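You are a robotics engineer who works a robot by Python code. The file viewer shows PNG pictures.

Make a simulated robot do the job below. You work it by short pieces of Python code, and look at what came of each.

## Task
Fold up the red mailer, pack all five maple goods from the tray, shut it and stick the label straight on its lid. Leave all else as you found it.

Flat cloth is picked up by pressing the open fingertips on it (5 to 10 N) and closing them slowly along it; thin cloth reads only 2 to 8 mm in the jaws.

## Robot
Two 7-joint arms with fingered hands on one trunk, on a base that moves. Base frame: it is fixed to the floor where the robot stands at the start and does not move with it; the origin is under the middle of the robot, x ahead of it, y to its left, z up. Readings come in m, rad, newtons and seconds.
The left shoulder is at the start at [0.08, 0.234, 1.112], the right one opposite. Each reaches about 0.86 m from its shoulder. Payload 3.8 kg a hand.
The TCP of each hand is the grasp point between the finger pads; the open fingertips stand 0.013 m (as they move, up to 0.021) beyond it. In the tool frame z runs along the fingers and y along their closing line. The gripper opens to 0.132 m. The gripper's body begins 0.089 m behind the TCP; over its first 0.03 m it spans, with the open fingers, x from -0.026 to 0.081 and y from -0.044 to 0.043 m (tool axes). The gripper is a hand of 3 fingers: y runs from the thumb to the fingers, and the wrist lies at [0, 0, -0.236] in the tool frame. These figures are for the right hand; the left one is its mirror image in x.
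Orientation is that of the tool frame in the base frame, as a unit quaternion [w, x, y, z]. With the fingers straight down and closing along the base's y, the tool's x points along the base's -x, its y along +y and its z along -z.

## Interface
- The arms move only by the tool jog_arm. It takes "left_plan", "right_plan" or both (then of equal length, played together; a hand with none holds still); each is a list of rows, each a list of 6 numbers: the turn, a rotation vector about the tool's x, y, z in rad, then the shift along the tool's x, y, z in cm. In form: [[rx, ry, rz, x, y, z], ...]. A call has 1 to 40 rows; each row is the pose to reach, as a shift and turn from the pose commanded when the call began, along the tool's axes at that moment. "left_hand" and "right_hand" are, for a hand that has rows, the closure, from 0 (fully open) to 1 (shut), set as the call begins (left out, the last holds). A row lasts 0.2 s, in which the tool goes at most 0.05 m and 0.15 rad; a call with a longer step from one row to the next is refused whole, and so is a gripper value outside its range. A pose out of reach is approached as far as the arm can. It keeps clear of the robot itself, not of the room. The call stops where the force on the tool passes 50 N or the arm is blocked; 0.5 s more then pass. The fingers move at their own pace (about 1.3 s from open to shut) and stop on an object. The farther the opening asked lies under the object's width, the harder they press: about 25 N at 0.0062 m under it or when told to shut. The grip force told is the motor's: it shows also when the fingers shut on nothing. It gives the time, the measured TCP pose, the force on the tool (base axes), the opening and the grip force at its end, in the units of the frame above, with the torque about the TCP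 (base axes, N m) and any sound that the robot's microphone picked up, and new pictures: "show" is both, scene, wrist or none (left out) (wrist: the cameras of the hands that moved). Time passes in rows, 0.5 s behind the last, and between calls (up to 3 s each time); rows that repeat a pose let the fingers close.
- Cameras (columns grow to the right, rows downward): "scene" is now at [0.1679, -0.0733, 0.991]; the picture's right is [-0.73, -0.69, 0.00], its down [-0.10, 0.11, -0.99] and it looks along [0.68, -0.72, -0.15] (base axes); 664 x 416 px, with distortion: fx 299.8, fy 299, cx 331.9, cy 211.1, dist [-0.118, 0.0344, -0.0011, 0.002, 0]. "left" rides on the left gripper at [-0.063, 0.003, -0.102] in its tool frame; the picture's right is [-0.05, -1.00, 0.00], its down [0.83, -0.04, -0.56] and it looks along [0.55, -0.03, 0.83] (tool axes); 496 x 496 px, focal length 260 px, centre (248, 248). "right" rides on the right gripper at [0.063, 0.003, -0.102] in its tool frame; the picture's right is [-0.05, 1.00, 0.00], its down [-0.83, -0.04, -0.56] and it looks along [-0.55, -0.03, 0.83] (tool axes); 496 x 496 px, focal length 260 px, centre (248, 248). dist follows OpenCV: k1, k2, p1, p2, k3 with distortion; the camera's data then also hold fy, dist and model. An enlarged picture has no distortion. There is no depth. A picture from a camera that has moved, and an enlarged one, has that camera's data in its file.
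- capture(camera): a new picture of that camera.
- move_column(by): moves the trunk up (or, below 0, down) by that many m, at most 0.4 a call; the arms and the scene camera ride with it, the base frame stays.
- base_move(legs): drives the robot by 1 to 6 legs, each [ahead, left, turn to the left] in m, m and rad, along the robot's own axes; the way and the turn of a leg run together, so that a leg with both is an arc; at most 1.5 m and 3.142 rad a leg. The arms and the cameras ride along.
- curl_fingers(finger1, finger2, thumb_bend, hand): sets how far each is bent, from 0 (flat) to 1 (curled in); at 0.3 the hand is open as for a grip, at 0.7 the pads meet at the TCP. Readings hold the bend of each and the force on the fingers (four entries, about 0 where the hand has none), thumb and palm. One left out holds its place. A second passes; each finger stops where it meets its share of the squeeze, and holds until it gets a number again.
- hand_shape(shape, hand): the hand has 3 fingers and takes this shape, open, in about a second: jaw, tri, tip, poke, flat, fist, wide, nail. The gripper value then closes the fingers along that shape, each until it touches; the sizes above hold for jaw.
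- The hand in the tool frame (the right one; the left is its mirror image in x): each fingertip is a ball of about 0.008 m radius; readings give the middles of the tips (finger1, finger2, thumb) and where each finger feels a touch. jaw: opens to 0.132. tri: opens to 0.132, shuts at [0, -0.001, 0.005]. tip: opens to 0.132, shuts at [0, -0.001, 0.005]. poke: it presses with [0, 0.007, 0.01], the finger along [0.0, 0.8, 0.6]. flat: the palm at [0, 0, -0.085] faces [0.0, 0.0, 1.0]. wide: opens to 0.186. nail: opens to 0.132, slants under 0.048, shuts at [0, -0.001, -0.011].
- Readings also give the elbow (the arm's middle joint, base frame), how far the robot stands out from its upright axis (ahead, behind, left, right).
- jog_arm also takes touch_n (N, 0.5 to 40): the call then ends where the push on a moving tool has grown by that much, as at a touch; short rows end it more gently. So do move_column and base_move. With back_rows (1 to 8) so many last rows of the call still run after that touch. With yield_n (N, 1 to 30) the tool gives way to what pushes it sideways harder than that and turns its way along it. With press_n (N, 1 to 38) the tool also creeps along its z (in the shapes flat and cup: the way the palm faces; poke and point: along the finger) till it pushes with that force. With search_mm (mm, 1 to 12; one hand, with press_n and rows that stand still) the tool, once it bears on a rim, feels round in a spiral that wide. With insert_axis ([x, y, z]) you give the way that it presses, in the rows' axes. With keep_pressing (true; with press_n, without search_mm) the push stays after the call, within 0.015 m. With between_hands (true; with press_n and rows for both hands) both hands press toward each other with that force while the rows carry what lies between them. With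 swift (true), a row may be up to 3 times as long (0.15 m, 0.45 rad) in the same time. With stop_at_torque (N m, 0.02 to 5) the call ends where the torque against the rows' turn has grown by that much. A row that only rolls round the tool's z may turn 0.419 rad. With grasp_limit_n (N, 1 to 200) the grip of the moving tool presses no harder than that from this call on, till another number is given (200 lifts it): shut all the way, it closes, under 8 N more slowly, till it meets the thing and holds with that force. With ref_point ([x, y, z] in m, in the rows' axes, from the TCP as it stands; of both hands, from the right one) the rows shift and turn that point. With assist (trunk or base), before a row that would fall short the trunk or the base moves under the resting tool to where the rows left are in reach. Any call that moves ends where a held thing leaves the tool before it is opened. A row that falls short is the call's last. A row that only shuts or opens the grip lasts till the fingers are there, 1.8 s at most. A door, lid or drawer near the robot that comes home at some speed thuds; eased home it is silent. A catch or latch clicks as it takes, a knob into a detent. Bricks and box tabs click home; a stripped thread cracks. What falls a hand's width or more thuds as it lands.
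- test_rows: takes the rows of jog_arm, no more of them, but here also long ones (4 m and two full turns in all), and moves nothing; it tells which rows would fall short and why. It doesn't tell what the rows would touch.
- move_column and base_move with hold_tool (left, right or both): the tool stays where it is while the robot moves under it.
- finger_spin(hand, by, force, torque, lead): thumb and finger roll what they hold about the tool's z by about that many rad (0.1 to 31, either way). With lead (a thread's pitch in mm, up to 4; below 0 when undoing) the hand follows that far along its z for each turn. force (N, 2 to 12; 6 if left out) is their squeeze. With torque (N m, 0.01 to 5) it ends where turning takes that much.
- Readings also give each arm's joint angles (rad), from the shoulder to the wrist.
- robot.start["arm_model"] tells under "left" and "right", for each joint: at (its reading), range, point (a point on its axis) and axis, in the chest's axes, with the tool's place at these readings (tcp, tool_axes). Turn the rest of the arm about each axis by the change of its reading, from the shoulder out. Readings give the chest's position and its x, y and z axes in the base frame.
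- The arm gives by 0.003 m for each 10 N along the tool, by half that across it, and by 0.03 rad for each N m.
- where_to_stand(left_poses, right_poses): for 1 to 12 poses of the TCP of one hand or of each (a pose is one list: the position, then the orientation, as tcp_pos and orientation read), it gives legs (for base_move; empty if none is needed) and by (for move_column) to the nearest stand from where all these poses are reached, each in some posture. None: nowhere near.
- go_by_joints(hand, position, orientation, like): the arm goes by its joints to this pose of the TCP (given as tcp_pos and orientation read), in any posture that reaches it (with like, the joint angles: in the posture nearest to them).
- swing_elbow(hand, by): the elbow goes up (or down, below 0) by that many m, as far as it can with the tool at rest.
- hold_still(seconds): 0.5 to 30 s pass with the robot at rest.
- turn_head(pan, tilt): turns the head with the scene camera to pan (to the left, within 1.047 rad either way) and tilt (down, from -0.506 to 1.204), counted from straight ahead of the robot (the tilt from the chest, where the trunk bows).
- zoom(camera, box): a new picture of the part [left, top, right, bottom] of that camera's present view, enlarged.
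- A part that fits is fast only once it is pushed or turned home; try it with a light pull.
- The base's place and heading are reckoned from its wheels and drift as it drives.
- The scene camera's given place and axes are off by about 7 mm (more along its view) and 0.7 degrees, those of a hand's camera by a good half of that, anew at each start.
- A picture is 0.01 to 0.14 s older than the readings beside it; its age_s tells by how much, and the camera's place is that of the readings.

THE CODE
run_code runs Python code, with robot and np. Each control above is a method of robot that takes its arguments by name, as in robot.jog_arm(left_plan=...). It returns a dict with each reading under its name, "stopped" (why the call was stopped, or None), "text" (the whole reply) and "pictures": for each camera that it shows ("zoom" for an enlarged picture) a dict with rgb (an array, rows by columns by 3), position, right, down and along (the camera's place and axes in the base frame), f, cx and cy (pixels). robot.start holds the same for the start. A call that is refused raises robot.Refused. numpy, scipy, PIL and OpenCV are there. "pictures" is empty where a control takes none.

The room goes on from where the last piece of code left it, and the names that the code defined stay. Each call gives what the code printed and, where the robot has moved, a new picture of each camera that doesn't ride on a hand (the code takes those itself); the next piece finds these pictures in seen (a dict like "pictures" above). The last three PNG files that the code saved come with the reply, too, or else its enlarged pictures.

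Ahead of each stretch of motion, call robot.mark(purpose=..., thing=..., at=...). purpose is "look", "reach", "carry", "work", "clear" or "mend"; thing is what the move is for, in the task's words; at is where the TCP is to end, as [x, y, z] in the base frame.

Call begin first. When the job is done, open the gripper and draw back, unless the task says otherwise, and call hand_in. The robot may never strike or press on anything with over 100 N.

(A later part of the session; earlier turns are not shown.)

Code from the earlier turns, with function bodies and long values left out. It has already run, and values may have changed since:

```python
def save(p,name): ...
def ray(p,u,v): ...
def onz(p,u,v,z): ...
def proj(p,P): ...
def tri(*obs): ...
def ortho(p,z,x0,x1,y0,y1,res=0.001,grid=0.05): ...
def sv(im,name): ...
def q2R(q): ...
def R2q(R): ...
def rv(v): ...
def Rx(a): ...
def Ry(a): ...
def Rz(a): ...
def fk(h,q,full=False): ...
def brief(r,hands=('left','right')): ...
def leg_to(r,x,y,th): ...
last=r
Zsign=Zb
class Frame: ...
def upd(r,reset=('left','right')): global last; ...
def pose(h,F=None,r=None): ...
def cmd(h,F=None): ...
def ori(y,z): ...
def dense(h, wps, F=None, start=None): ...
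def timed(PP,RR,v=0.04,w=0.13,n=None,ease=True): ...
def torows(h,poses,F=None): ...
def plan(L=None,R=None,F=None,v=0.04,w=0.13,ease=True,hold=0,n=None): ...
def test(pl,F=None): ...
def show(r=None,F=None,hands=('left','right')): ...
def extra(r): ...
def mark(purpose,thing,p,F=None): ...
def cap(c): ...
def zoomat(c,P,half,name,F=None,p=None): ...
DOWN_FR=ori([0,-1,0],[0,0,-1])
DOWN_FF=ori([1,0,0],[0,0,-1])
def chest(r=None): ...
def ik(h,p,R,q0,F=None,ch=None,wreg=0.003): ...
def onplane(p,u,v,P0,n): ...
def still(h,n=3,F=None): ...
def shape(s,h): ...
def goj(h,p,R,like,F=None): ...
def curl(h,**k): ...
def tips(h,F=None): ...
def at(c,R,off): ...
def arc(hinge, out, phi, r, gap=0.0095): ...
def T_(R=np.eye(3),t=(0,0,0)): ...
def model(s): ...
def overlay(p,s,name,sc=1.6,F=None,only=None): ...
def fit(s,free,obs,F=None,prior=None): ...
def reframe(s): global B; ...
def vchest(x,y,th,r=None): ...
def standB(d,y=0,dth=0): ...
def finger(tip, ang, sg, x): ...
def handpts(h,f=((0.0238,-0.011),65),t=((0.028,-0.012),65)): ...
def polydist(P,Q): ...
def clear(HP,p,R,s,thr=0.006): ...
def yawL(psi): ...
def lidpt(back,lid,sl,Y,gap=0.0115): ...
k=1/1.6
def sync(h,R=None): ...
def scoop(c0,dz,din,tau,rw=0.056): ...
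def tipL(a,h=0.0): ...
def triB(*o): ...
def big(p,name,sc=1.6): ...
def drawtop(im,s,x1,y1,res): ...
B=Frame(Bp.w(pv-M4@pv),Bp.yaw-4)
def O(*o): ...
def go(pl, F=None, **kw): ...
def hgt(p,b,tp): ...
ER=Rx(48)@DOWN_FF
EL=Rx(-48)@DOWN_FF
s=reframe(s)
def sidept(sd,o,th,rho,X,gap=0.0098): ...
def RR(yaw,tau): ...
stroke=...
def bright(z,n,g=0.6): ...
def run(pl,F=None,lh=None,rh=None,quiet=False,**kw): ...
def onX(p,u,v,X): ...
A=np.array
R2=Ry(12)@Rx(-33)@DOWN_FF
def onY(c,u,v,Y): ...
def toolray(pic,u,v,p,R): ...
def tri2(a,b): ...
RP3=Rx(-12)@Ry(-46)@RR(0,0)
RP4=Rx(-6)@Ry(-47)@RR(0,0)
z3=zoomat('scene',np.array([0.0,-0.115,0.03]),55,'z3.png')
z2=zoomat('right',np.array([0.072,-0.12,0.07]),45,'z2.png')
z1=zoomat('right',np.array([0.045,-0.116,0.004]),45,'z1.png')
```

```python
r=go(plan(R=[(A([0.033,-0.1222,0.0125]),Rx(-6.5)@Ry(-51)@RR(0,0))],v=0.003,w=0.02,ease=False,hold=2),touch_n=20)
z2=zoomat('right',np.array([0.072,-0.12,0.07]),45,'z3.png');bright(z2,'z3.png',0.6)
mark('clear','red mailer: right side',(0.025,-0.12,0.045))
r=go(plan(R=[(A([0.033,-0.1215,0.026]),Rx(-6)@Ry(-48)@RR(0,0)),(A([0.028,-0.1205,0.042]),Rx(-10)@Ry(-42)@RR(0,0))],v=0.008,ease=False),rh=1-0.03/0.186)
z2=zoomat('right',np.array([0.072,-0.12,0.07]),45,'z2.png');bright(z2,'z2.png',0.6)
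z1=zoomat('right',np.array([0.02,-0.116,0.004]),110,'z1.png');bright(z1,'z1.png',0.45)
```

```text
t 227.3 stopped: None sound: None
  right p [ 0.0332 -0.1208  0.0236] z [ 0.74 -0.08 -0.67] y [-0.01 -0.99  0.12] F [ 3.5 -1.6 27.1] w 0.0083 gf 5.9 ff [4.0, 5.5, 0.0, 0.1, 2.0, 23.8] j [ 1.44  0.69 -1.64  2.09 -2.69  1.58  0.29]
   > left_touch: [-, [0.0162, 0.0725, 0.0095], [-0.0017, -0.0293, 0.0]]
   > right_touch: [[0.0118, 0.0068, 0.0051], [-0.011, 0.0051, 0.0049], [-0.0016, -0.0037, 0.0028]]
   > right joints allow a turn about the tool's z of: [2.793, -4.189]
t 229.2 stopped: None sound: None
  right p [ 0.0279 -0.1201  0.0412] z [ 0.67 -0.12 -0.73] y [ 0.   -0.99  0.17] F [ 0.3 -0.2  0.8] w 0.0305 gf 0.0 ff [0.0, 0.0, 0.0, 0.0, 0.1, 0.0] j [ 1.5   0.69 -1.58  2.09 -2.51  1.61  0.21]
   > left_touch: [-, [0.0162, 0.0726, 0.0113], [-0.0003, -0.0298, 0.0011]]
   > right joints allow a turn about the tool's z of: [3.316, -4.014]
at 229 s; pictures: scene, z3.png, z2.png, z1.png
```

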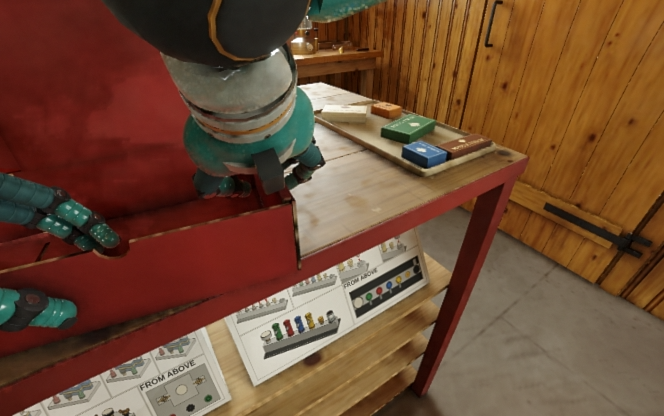

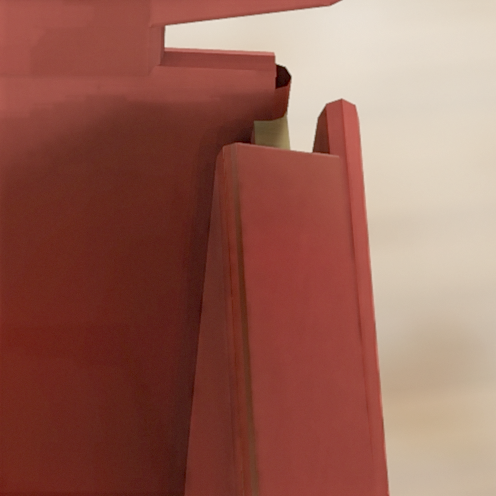

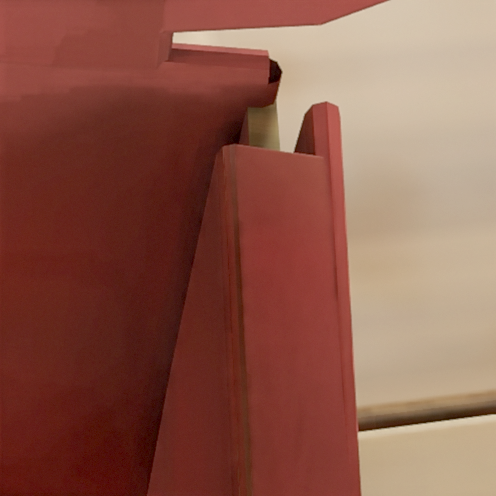

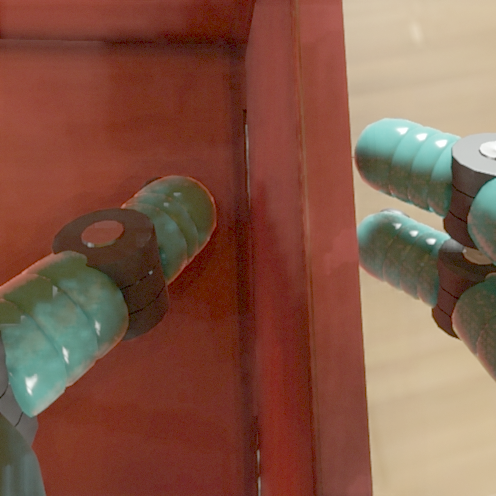

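```python
s.update(front=90,back=90.5,oR=90,aR=90,bR=90,eFR=90,eBR=90)
sync('left'); print(cmd('left')[0], EL.round(2), ER.round(2))
mark('reach','red mailer: left ears',(-0.025,0.215,0.10))
r=go(plan(L=[(A([-0.047,0.046,0.04]),R2),(A([-0.047,0.046,0.085]),R2)],v=0.025),lh=0.42,grasp_limit_n=200)
pl=plan(L=[(A([-0.042,0.06,0.11]),Ry(8)@Rx(-35)@DOWN_FF),(A([-0.035,0.14,0.115]),Ry(3)@Rx(-42)@DOWN_FF),(A([-0.025,0.215,0.10]),EL)],v=0.03)
test(pl)
r=go(pl,lh=0.17)
r=robot.turn_head(pan=0.35,tilt=0.62);upd(r,())
S=cap('scene');Lf=cap('left');Rr=cap('right')
overlay(S,s,'s.png');overlay(Lf,s,'l.png')
```

```text
sync left [ 0.0002  0.0001 -0.0009]
[-0.0472  0.0458  0.0283] [[ 0.    1.    0.  ]
 [ 0.67  0.   -0.74]
 [-0.74  0.   -0.67]] [[ 0.    1.    0.  ]
 [ 0.67  0.    0.74]
 [ 0.74  0.   -0.67]]
t 231.1 stopped: None sound: None
  left p [-0.0473  0.0466  0.0814] z [-0.15 -0.55 -0.82] y [ 0.98  0.   -0.18] F [-0.2  0.2 -0.1] w 0.1094 gf 0.0 ff [0.0, 0.0, 0.0, 0.0, 0.1, 0.0] j [ 1.05  0.96 -0.84  1.86 -1.36  1.32 -2.13]
   > left joints allow a turn about the tool's z of: [0.873, -6.283]
8 rows: every row is in reach
left fingertips at the last pose, as now bent (base frame): [[0.615, -0.35, 0.966], [0.619, -0.334, 0.948], [0.496, -0.308, 0.955]]
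t 233.2 stopped: None sound: None
  left p [-0.0275  0.2151  0.097 ] z [ 0.02 -0.75 -0.66] y [1.   0.01 0.03] F [-0.   0.1  0.2] w 0.1556 gf 0.1 ff [0.0, 0.1, 0.0, 0.0, 0.1, 0.0] j [ 0.62  1.27 -0.46  1.71 -1.02  1.27 -2.84]
   > left joints allow a turn about the tool's z of: [0.175, -6.283]
at 235 s; pictures: scene, s.png, l.png
```

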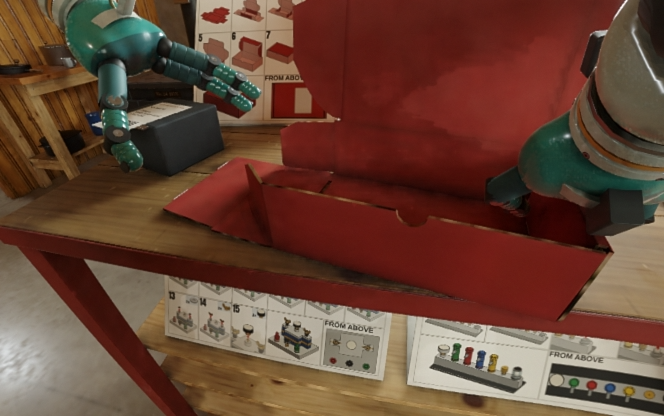

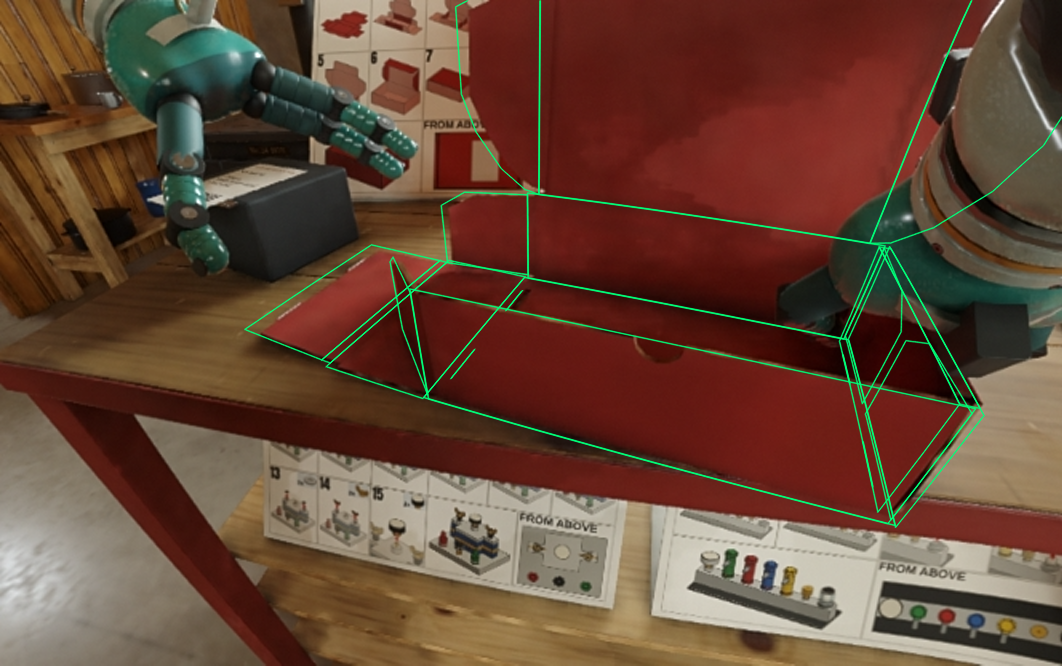

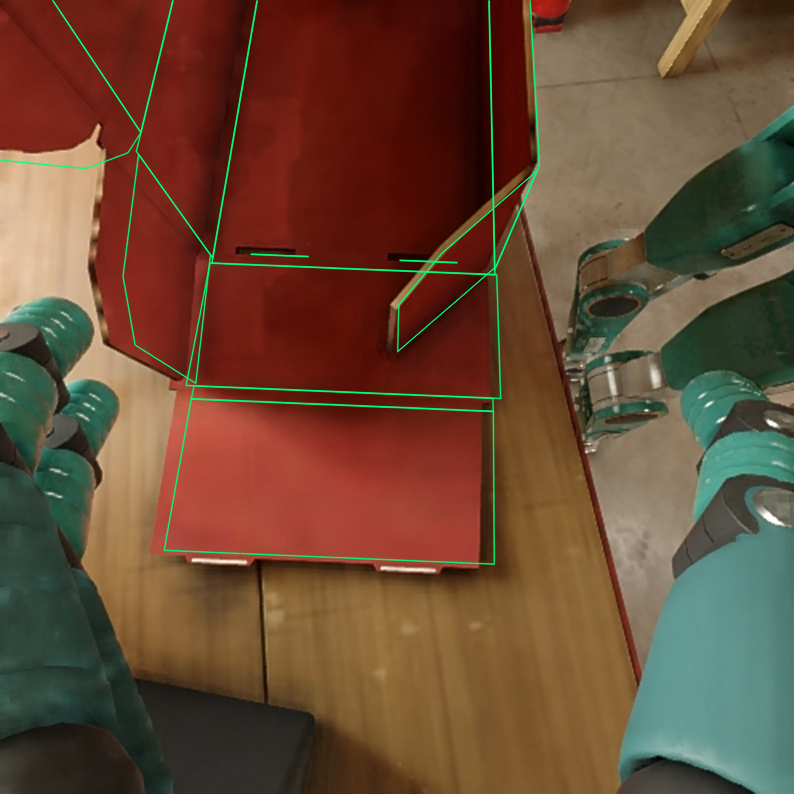

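```python
z1=zoomat('scene',np.array([-0.076,0.24,0.005]),55,'z1.png');bright(z1,'z1.png',0.55)
z2=zoomat('left',np.array([-0.03,0.26,0.005]),80,'z2.png');bright(z2,'z2.png',0.6)
X,e=triB((S,264,334),(Lf,478,568)); print(X,e)
X,e=triB((S,380,253),(Lf,151,553)); print(X,e)
X,e=triB((S,336,367),(Lf,490,398)); print(X,e)
X,e=triB((S,423,289),(Lf,535,165)); print(X,e)
X,e=triB((S,449,208),(Lf,106,345)); print(X,e)
print(stroke)
```

```text
[-0.0656  0.2746  0.0004] [0.0045, 0.0045]
[ 0.0882  0.2776 -0.005 ] [0.0003, 0.0003]
[-0.0751  0.1941  0.001 ] [0.0012, 0.0012]
[-0.077   0.1165  0.0745] [0.0024, 0.0024]
[0.0888 0.194  0.0514] [0.0016, 0.0016]
[([-0.085, -0.272, 0.075], array([[ 0.8355,  0.4935,  0.2418],
       [ 0.228 , -0.7117,  0.6645],
       [ 0.5   , -0.5   , -0.7071]]), None), ([-0.098, -0.298, 0.025], array([[ 0.866 , -0.3346,  0.3716],
       [-0.5   , -0.5795,  0.6436],
       [ 0.    , -0.7431, -0.6691]]), None), ([-0.085, -0.29, -0.02], array([[ 0.866 , -0.3078,  0.394 ],
       [-0.5   , -0.5332,  0.6824],
       [ 0.    , -0.788 , -0.6157]]), None), ([-0.064, -0.262, -0.026], array([[ 0.866 , -0.3009,  0.3993],
       [-0.5   , -0.5212,  0.6916],
       [ 0.    , -0.7986, -0.6018]]), None), ([-0.063, -0.256, 0.005], array([[ 0.866 , -0.3009,  0.3993],
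       [-0.5   , -0.5212,  0.6916],
       [ 0.    , -0.7986, -0.6018]]), (8, 8)), (array([-0.063 , -0.2454,  0.0521]), array([[ 0.8829, -0.289 ,  0.3699],
       [-0.4695, -0.5436,  0.6958],
       [ 0.    , -0.788 , -0.6157]]), (22, 20)), (array([-0.062 , -0.2111,  0.0962]), array([[ 0.9205, -0.2563,  0.2949],
       [-0.3907, -0.6039,  0.6947],
       [ 0.    , -0.7547, -0.6561]]), (40, 30)), (array([-0.061 , -0.1657,  0.1212]), array([[ 0.9511, -0.2185,  0.2185],
       [-0.309 , -0.6725,  0.6725],
       [ 0.    , -0.7071, -0.7071]]), (60, 36)), (array([-0.06  , -0.1186,  0.1272]), array([[ 0.9848, -0.144 ,  0.0971],
       [-0.1736, -0.8164,  0.5507],
       [ 0.    , -0.5592, -0.829 ]]), (80, 40)), (array([-0.059 , -0.0834,  0.1155]), array([[ 0.9976, -0.0647,  0.0261],
       [-0.0698, -0.9249,  0.3737],
       [ 0.    , -0.3746, -0.9272]]), (90, 55)), (array([-0.058 , -0.0704,  0.0961]), array([[ 1.    ,  0.    ,  0.    ],
       [ 0.    , -0.9903,  0.1392],
       [ 0.    , -0.1392, -0.9903]]), (90, 80)), (array([-0.057 , -0.0665,  0.0732]), array([[ 1.,  0.,  0.],
       [ 0., -1.,  0.],
       [ 0.,  0., -1.]]), (90, 105)), (array([-0.057 , -0.0708,  0.0542]), array([[ 1.,  0.,  0.],
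       [ 0., -1.,  0.],
       [ 0.,  0., -1.]]), (90, 126))]
at 235 s; pictures: z1.png, z2.png
```

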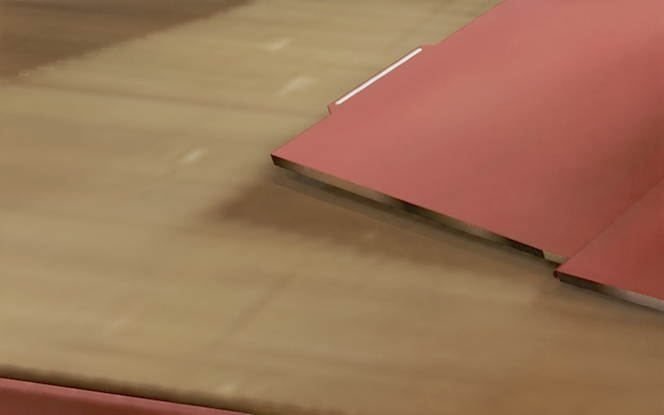

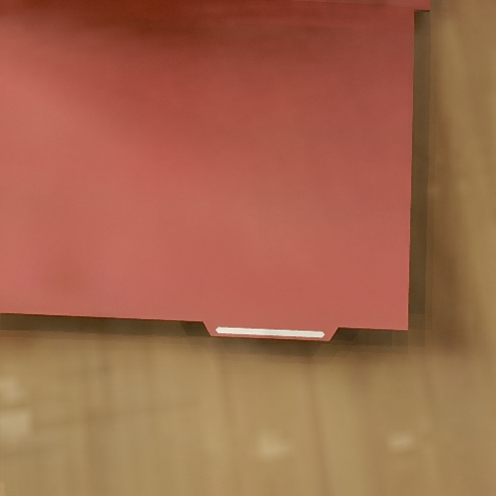

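```python
Sb=B.cam(S)
print('disp bottom',[onz(Sb,u*k,v*k,0).round(3) for u,v in [(272,281),(358,238),(225,268)]])
print('disp top front corner',triB((S,246,214),(Lf,313,718)))
print('disp top',[onz(Sb,u*k,v*k,0.062).round(3) for u,v in [(246,214),(345,168),(262,160)]])
print('edge',[onz(Sb,u*k,v*k,0).round(3) for u,v in [(0,362),(200,395),(440,432),(920,495),(1060,511)]])
print('edge L',[onz(B.cam(Lf),u*k,v*k,0).round(3) for u,v in [(525,210),(638,680)]])
print('sign',[onz(Sb,u*k,v*k,0).round(3) for u,v in [(360,197),(440,198)]])
z1=zoomat('scene',np.array([0.04,0.37,0.05]),80,'z1.png');bright(z1,'z1.png',0.7)
sv(Zsign['rgb'],'z2.png')
print(B.w([0,0,0]),B.yaw, B.l(A([last['robot x, y, heading'][0],last['robot x, y, heading'][1],0.861])))
```

```text
disp bottom [array([0.001, 0.329, 0.   ]), array([0.102, 0.313, 0.   ]), array([0.004, 0.393, 0.   ])]
disp top front corner (array([-0.0093,  0.3144,  0.0669]), [0.0031, 0.0031])
disp top [array([-0.002,  0.33 ,  0.062]), array([0.127, 0.335, 0.062]), array([0.128, 0.454, 0.062])]
edge [array([-0.163,  0.432,  0.   ]), array([-0.129,  0.258,  0.   ]), array([-0.098,  0.102,  0.   ]), array([-0.053, -0.142,  0.   ]), array([-0.04 , -0.206,  0.   ])]
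edge L [array([-0.099,  0.079,  0.   ]), array([-0.14 ,  0.321,  0.   ])]
sign [array([0.205, 0.392, 0.   ]), array([0.233, 0.295, 0.   ])]
[ 0.5257 -0.5372  0.861 ] -15.573938365429473 [-0.4485 -0.0461  0.    ]
at 235 s; pictures: z1.png, z2.png
```

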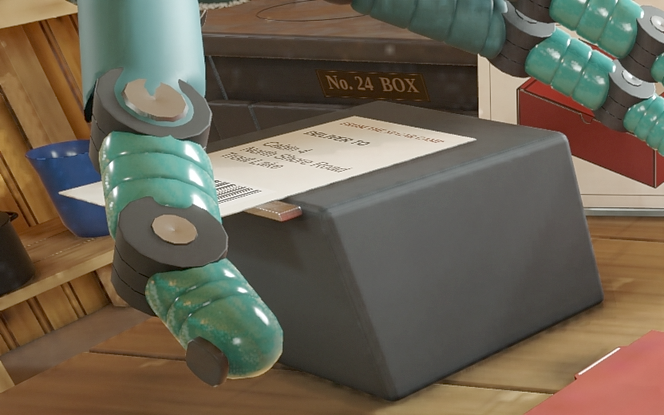

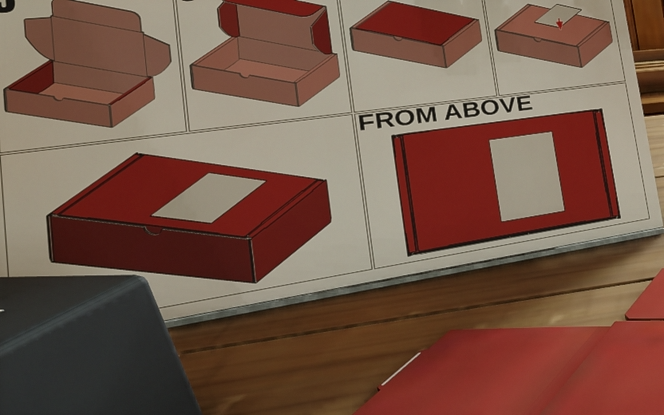

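```python
RH=Ry(-40)@RR(0,0); pH=A([0.028,-0.1218,0.043])
mark('reach','red mailer: right wall',pH)
r=go(plan(R=[(pH,RH)],v=0.01,hold=2),rh=1.0,grasp_limit_n=20)
Bold=B; B=Frame(Bold.w([0.03+0.003,-0.07,0]),Bold.yaw+10)
pR_=pH-A([0.003,0,0.0005])
pl=plan(R=[(pR_,RH)],L=[(A([0.019,0.235,0.082]),EL)],v=0.015,w=0.04)
print(test(pl)['text'])
print(test(plan(L=[(A([0.019,0.235,0.082]),EL),(A([0.019,0.184,0.036]),EL),(A([0,0.095,0.036]),EL)]))['text'])
```

```text
t 236.7 stopped: None sound: None
  right p [ 0.028  -0.121   0.0439] z [ 0.64 -0.   -0.77] y [ 0.01 -1.    0.01] F [ 0.1  0.  -0.7] w 0.0073 gf 19.9 ff [8.2, 9.1, 0.1, 0.0, 17.3, 0.0] j [ 1.44  0.8  -1.52  2.14 -2.52  1.47  0.24]
   > right_touch: [[0.0117, 0.0041, 0.0038], [-0.0114, 0.0042, 0.0049], [0.0004, -0.0066, 0.0029]]
   > right joints allow a turn about the tool's z of: [3.316, -4.189]
7 rows: every row is in reach
left fingertips at the last pose, as now bent (base frame): [[0.663, -0.395, 0.954], [0.665, -0.379, 0.937], [0.494, -0.37, 0.942]]
right fingertips at the last pose, as now bent (base frame): [[0.563, -0.748, 0.909], [0.545, -0.746, 0.892], [0.555, -0.726, 0.902]]
every row is in reach
left fingertips at the last pose, as now bent (base frame): [[0.663, -0.395, 0.954], [0.665, -0.379, 0.937], [0.494, -0.37, 0.942]]
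right fingertips at the last pose, as now bent (base frame): [[0.563, -0.748, 0.909], [0.545, -0.746, 0.892], [0.555, -0.726, 0.902]]
7 rows: every row is in reach
left fingertips at the last pose, as now bent (base frame): [[0.632, -0.533, 0.909], [0.634, -0.517, 0.891], [0.462, -0.508, 0.897]]
every row is in reach
left fingertips at the last pose, as now bent (base frame): [[0.632, -0.533, 0.909], [0.634, -0.517, 0.891], [0.462, -0.508, 0.897]]
at 237 s; pictures: scene
```

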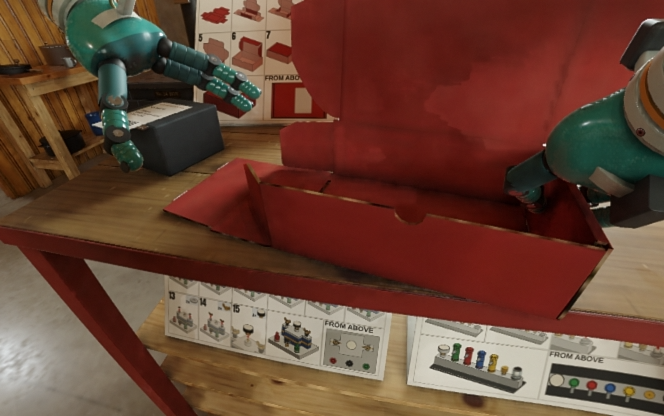

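```python
mark('carry','red mailer',pR_)
r=go(pl)
r=go(plan(R=[(pR_-[0,0,0.003],RH)],v=0.003,ease=False,hold=1))
S=cap('scene');Lf=cap('left');Rr=cap('right')
overlay(S,s,'s.png');overlay(Lf,s,'l.png');overlay(Rr,s,'r.png')
```

```text
t 238.8 stopped: None sound: None
  left p [0.0169 0.2369 0.0819] z [ 0.02 -0.75 -0.66] y [1.   0.01 0.03] F [0.6 0.2 0.4] w 0.1556 gf 0.1 ff [0.1, 0.1, 0.0, 0.0, 0.0, 0.1] j [ 0.7   1.2  -0.57  1.76 -1.18  1.06 -2.58]
  right p [ 0.0248 -0.1223  0.043 ] z [ 0.64 -0.   -0.77] y [-0. -1.  0.] F [ 0.  -0.2 -0.7] w 0.0073 gf 19.8 ff [8.3, 9.2, 0.1, 0.0, 17.6, 0.1] j [ 1.44  1.05 -1.56  2.07 -2.49  1.07 -0.06]
   > right_touch: [[0.0121, 0.0041, 0.0043], [-0.0123, 0.0034, 0.0057], [0.0003, -0.0065, 0.0032]]
   > left joints allow a turn about the tool's z of: [0.349, -6.283]
   > right joints allow a turn about the tool's z of: [4.014, -3.84]
t 239.5 stopped: None sound: None
  right p [ 0.0237 -0.1223  0.0406] z [ 0.64 -0.   -0.77] y [-0. -1.  0.] F [-0.3 -0.4  1. ] w 0.0072 gf 20.0 ff [8.5, 9.5, 0.0, 0.0, 18.1, 0.1] j [ 1.43  1.05 -1.56  2.07 -2.5   1.07 -0.06]
   > right_touch: [[0.0117, 0.0037, 0.0032], [-0.0112, 0.0038, 0.0053], [0.0008, -0.0051, 0.0037]]
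   > right joints allow a turn about the tool's z of: [4.014, -3.84]
at 240 s; pictures: scene, s.png, l.png, r.png
```

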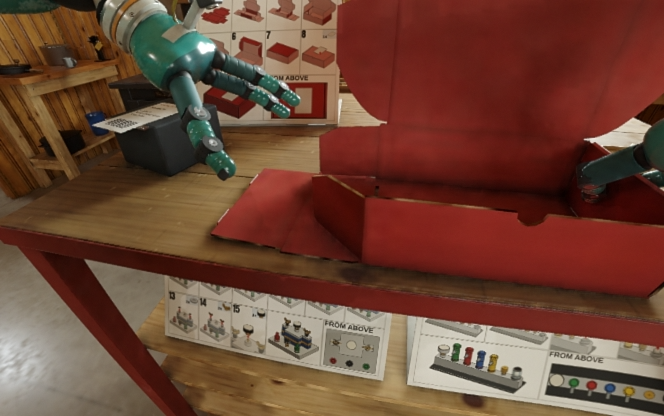

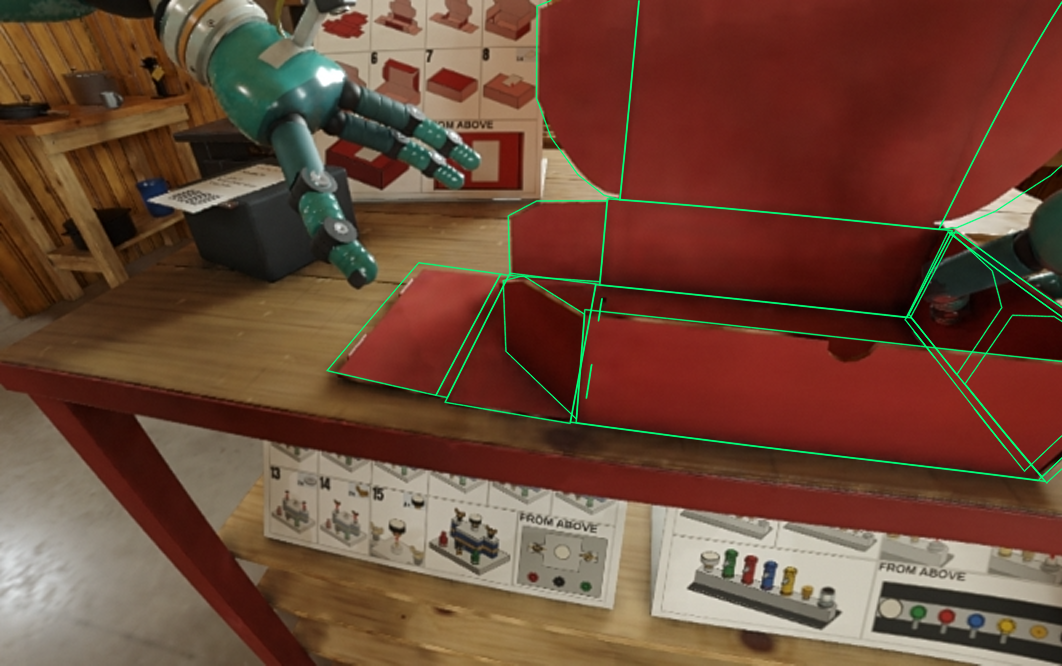

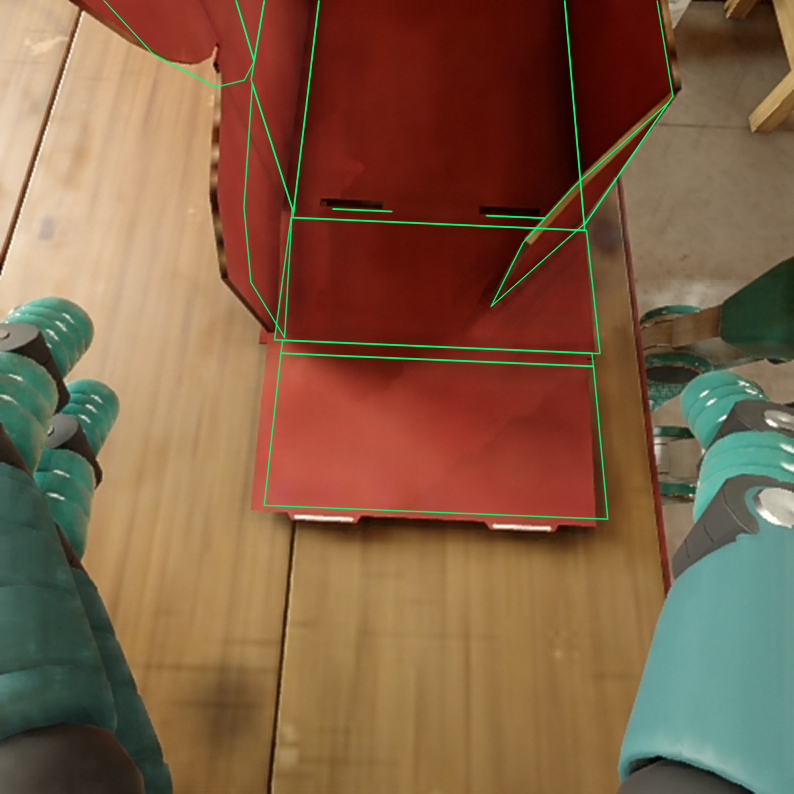

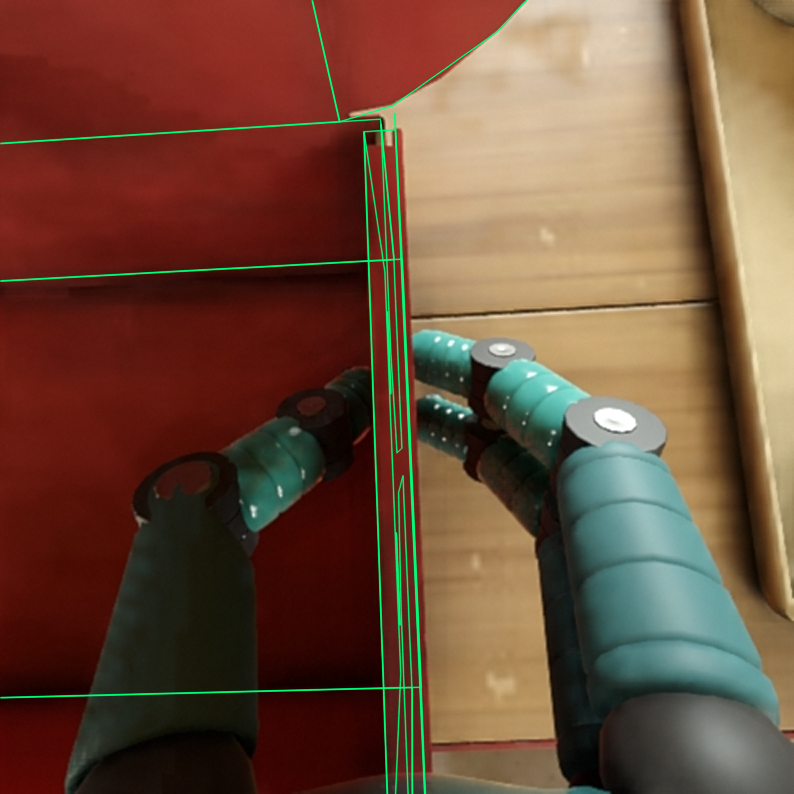

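```python
mark('work','red mailer: left ears',(0.002,0.095,0.036))
r=go(plan(L=[(A([0.021,0.205,0.05]),EL),(A([0.021,0.184,0.037]),EL)],R=[(pR_-[0,0,0.0065],RH)],v=0.02))
r=go(plan(L=[(A([0.008,0.170,0.035]),EL)],v=0.008,ease=False),lh=0.52)
r=go(plan(L=[(A([0.002,0.146,0.035]),EL)],v=0.012,ease=False),lh=0.73)
S=cap('scene');Lf=cap('left');big(S,'s.png');big(Lf,'l.png');show()
```

```text
t 241.6 stopped: None sound: None
  left p [0.0196 0.1871 0.0373] z [ 0.02 -0.75 -0.66] y [1.   0.01 0.03] F [-1.2  0.1  0.6] w 0.1556 gf 0.1 ff [0.0, 0.0, 0.1, 0.1, 0.0, 0.0] j [ 0.74  1.05 -0.68  1.73 -1.32  0.99 -2.52]
  right p [ 0.0236 -0.1222  0.0402] z [ 0.65 -0.   -0.76] y [-0. -1.  0.] F [-1.2 -0.3  5.4] w 0.0072 gf 19.8 ff [9.1, 10.2, 0.1, 0.0, 18.6, 0.0] j [ 1.43  1.05 -1.56  2.07 -2.51  1.07 -0.05]
   > right_touch: [[0.012, 0.0046, 0.0049], [-0.0104, 0.0049, 0.0051], [-0.0002, -0.0065, 0.0036]]
   > left joints allow a turn about the tool's z of: [0.524, -6.283]
   > right joints allow a turn about the tool's z of: [4.014, -3.84]
t 242.7 stopped: None sound: None
  left p [0.01   0.1717 0.0348] z [ 0.02 -0.75 -0.66] y [1.   0.01 0.03] F [0.  0.7 0. ] w 0.1232 gf 0.1 ff [0.1, 0.7, 0.1, 0.0, 0.0, 0.1] j [ 0.74  1.05 -0.7   1.78 -1.36  0.96 -2.46]
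   > left_touch: [-, [0.0102, 0.0572, 0.006], -]
   > right_touch: [[0.0105, 0.0039, 0.0043], [-0.0122, 0.0035, 0.0044], [-0.0001, -0.0064, 0.0034]]
   > left joints allow a turn about the tool's z of: [0.524, -6.283]
t 243.9 stopped: None sound: None
  left p [0.0025 0.1473 0.036 ] z [ 0.02 -0.75 -0.67] y [1.   0.01 0.03] F [1.5 1.3 0.3] w 0.1109 gf 24.9 ff [0.5, 1.5, 0.0, 0.0, 0.7, 0.0] j [ 0.77  1.01 -0.73  1.8  -1.43  0.93 -2.38]
   > left_touch: [[-0.0148, 0.0548, 0.0113], [0.0087, 0.0445, 0.0107], [-0.0052, -0.0386, 0.0127]]
   > right_touch: [[0.0116, 0.0048, 0.004], [-0.0116, 0.0062, 0.0049], [0.0001, -0.0049, 0.0029]]
   > left joints allow a turn about the tool's z of: [0.524, -6.283]
t 243.9 stopped: None sound: None
  left p [0.0025 0.1473 0.036 ] z [ 0.02 -0.75 -0.67] y [1.   0.01 0.03] F [1.5 1.3 0.3] w 0.1109 gf 24.9 ff [0.5, 1.5, 0.0, 0.0, 0.7, 0.0] j [ 0.77  1.01 -0.73  1.8  -1.43  0.93 -2.38]
  right p [ 0.0256 -0.1222  0.0399] z [ 0.65 -0.   -0.76] y [-0. -1.  0.] F [-0.3 -3.1  6.8] w 0.0072 gf 19.8 ff [8.7, 12.1, 0.0, 0.1, 18.1, 0.0] j [ 1.43  1.05 -1.56  2.06 -2.51  1.07 -0.05]
at 245 s; pictures: scene, s.png, l.png
```

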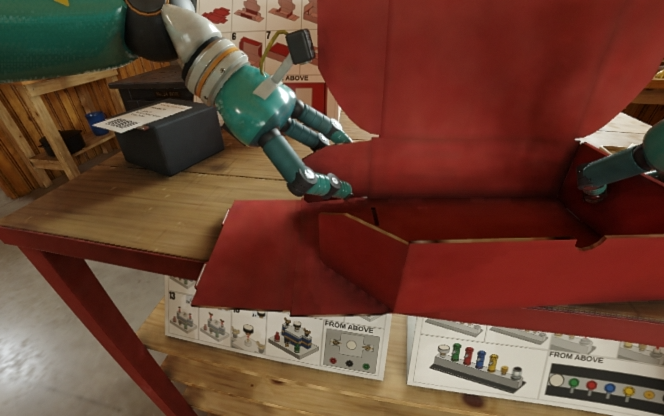

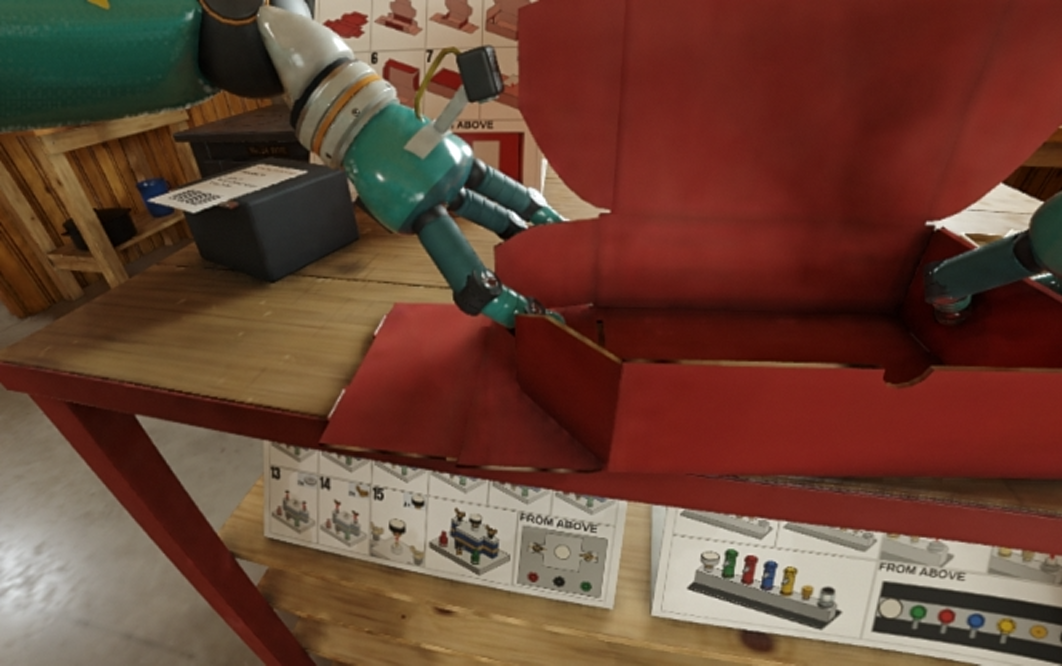

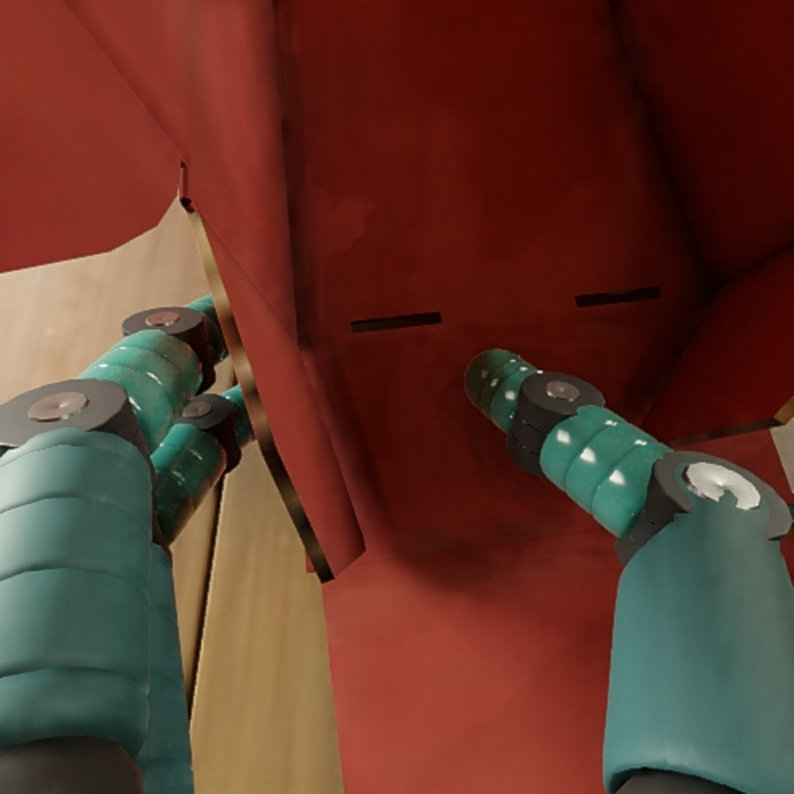

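```python
Rr=cap('right')
t=dict(s,yaw=9,x=-0.02,y=-0.003,eBL=12,eFL=45,front=88,oL=1,aL=0)
obs=O((Lf,'slotBL',1,351,327),(Lf,'slotBL',0,440,318),(Lf,'slotFL',0,576,301),(Lf,'slotFL',1,660,293),(S,'front',3,622,362),(S,'bL',3,322,443),(S,'bL',2,395,303),(Lf,'eBL',3,328,580),(S,'eFL',3,520,315))
t=fit(t,['x','y','yaw','eBL','eFL'],obs)
overlay(S,t,'s.png');overlay(Lf,t,'l.png');overlay(Rr,t,'r.png');show()
```

```text
{'x': -0.0189, 'y': -0.005, 'yaw': 8.8, 'eBL': 12.8, 'eFL': 40.7} res mm [ 2.1  2.8  4.8  5.2  1.6 10.9  8.2 22.3  4.8]
t 243.9 stopped: None sound: None
  left p [0.0025 0.1473 0.036 ] z [ 0.02 -0.75 -0.67] y [1.   0.01 0.03] F [1.5 1.3 0.3] w 0.1109 gf 24.9 ff [0.5, 1.5, 0.0, 0.0, 0.7, 0.0] j [ 0.77  1.01 -0.73  1.8  -1.43  0.93 -2.38]
  right p [ 0.0256 -0.1222  0.0399] z [ 0.65 -0.   -0.76] y [-0. -1.  0.] F [-0.3 -3.1  6.8] w 0.0072 gf 19.8 ff [8.7, 12.1, 0.0, 0.1, 18.1, 0.0] j [ 1.43  1.05 -1.56  2.06 -2.51  1.07 -0.05]
at 245 s; pictures: s.png, l.png, r.png
```

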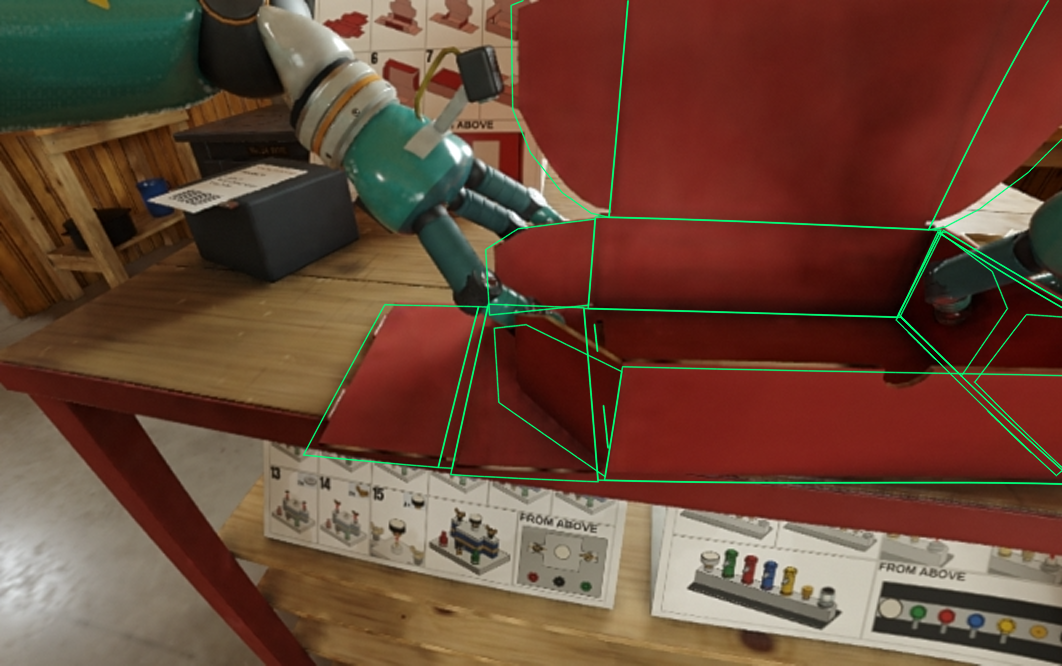

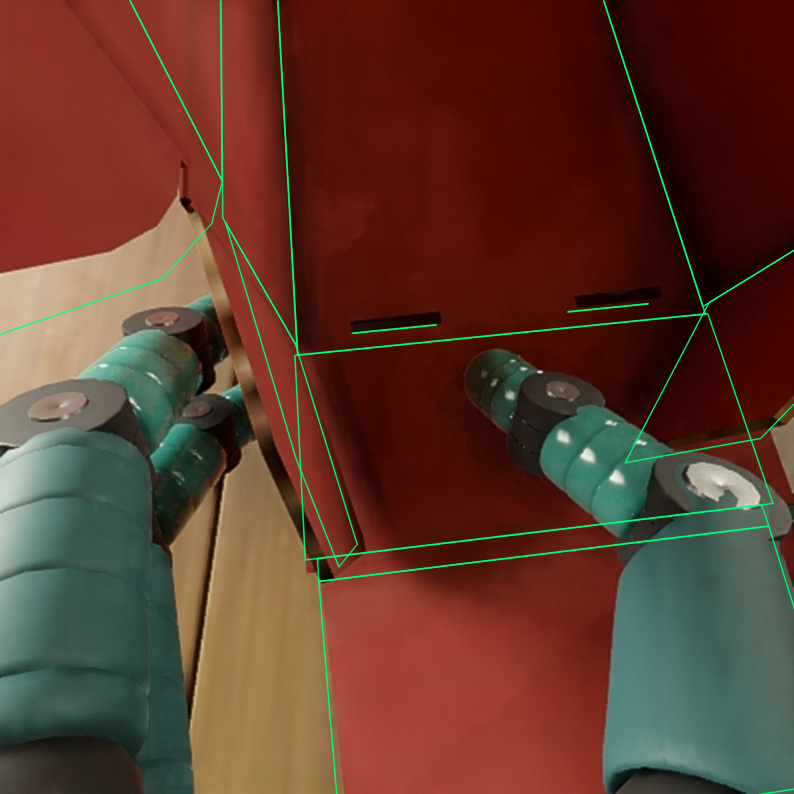

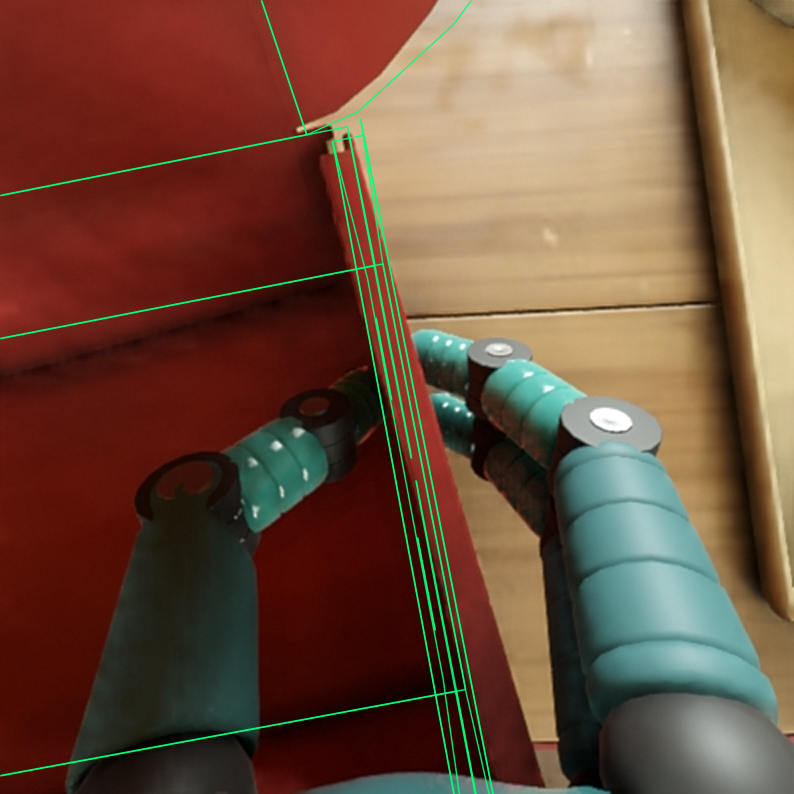

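```python
sync('left');sync('right')
t['yaw']=9.5;t['x']=-0.0195
s=reframe(t); s.update(eBL=5,eFL=45,oL=1,aL=0)
HR=Ry(-4.2)@Rx(27)@DOWN_FF
pl0,Rl0=cmd('left'); pr0,Rr0=cmd('right'); print(pl0,pr0)
Lw=[(pl0+[0.012,0.03,0.028],Rl0),(A([0.04,0.225,0.10]),Rz(-4)@EL),(A([0.02,0.235,0.10]),EL)]
Rw=[(pr0+[-0.004,0,0.03],Rr0),(pr0+[-0.015,0.002,0.068],Rr0),(A([-0.012,-0.085,0.118]),Rz(40)@Ry(-15)@Rx(12)@DOWN_FR),(A([0.002,-0.04,0.10]),HR)]
pl=plan(L=Lw,R=Rw,v=0.025)
HPr=handpts('right',((0.03,0.005),55),((0.03,0.004),55))
for p,R in pl['right']: print(p.round(3),clear(HPr,p,R,s,0.012))
print(test(pl)['text'])
```

```text
sync left [-0.0127  0.0025  0.0018]
sync right [ 0.0008 -0.0007  0.0002]
[0.034  0.1499 0.0368] [ 0.0246 -0.1226  0.036 ]
[ 0.023 -0.123  0.048] 
[ 0.019 -0.122  0.072] 
[ 0.013 -0.121  0.096] 
[ 0.006 -0.119  0.107] 
[ 0.002 -0.116  0.11 ] 
[-0.002 -0.112  0.113] 
[-0.005 -0.108  0.115] 
[-0.008 -0.103  0.116] 
[-0.01  -0.099  0.117] 
[-0.011 -0.094  0.118] 
[-0.012 -0.089  0.118] 
[-0.012 -0.083  0.118] 
[-0.011 -0.078  0.117] 
[-0.01  -0.072  0.116] 
[-0.009 -0.065  0.113] 
[-0.006 -0.058  0.11 ] 
[-0.004 -0.051  0.106] 
[ 0.    -0.044  0.102] 
[ 0.002 -0.04   0.1  ] 
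19 rows: every row is in reach
left fingertips at the last pose, as now bent (base frame): [[0.567, -0.392, 0.964], [0.566, -0.377, 0.945], [0.503, -0.388, 0.954]]
right fingertips at the last pose, as now bent (base frame): [[0.532, -0.643, 0.963], [0.537, -0.664, 0.951], [0.513, -0.656, 0.958]]
every row is in reach
left fingertips at the last pose, as now bent (base frame): [[0.567, -0.392, 0.964], [0.566, -0.377, 0.945], [0.503, -0.388, 0.954]]
right fingertips at the last pose, as now bent (base frame): [[0.532, -0.643, 0.963], [0.537, -0.664, 0.951], [0.513, -0.656, 0.958]]
at 245 s; pictures: scene
```

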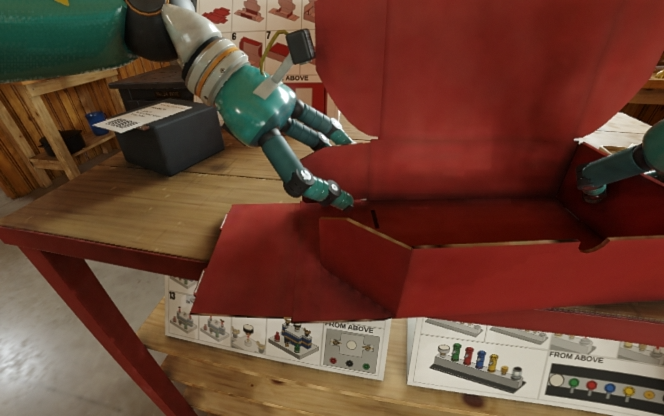

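```python
r=robot.hold_still(seconds=0.5);upd(r,());show();print(last['left_fingertips'])
sync('left');sync('right');print(cmd('left')[0],cmd('right')[0])
S=cap('scene');Lf=cap('left');Rr=cap('right')
t=dict(s,yaw=1.5,x=-0.003,eBL=13)
overlay(S,t,'s.png');overlay(Lf,t,'l.png');overlay(Rr,t,'r.png')
```

```text
t 245.5 stopped: None sound: None
  left p [0.0463 0.1461 0.0359] z [-0.1  -0.74 -0.66] y [ 0.99 -0.16  0.02] F [ 0.4 -0.3 -0.8] w 0.0504 gf 0.1 ff [0.1, 0.0, 0.0, 0.0, 0.0, 0.1] j [ 0.77  1.01 -0.73  1.8  -1.42  0.93 -2.38]
  right p [ 0.0245 -0.1219  0.0393] z [ 0.64 -0.11 -0.76] y [-0.16 -0.99  0.  ] F [-1.   0.8  5.3] w 0.0066 gf 19.6 ff [7.5, 13.3, 0.1, 0.0, 21.6, 0.1] j [ 1.43  1.05 -1.56  2.07 -2.51  1.06 -0.06]
[[-0.0114, 0.0343, 0.0055], [0.012, 0.0332, 0.0054], [-0.0002, -0.0346, 0.0043]]
sync left [ 0.0121 -0.0038 -0.0017]
sync right [ 0.0007 -0.0004  0.0005]
[0.046  0.1461 0.0352] [ 0.0246 -0.1226  0.036 ]
at 246 s; pictures: scene, s.png, l.png, r.png
```

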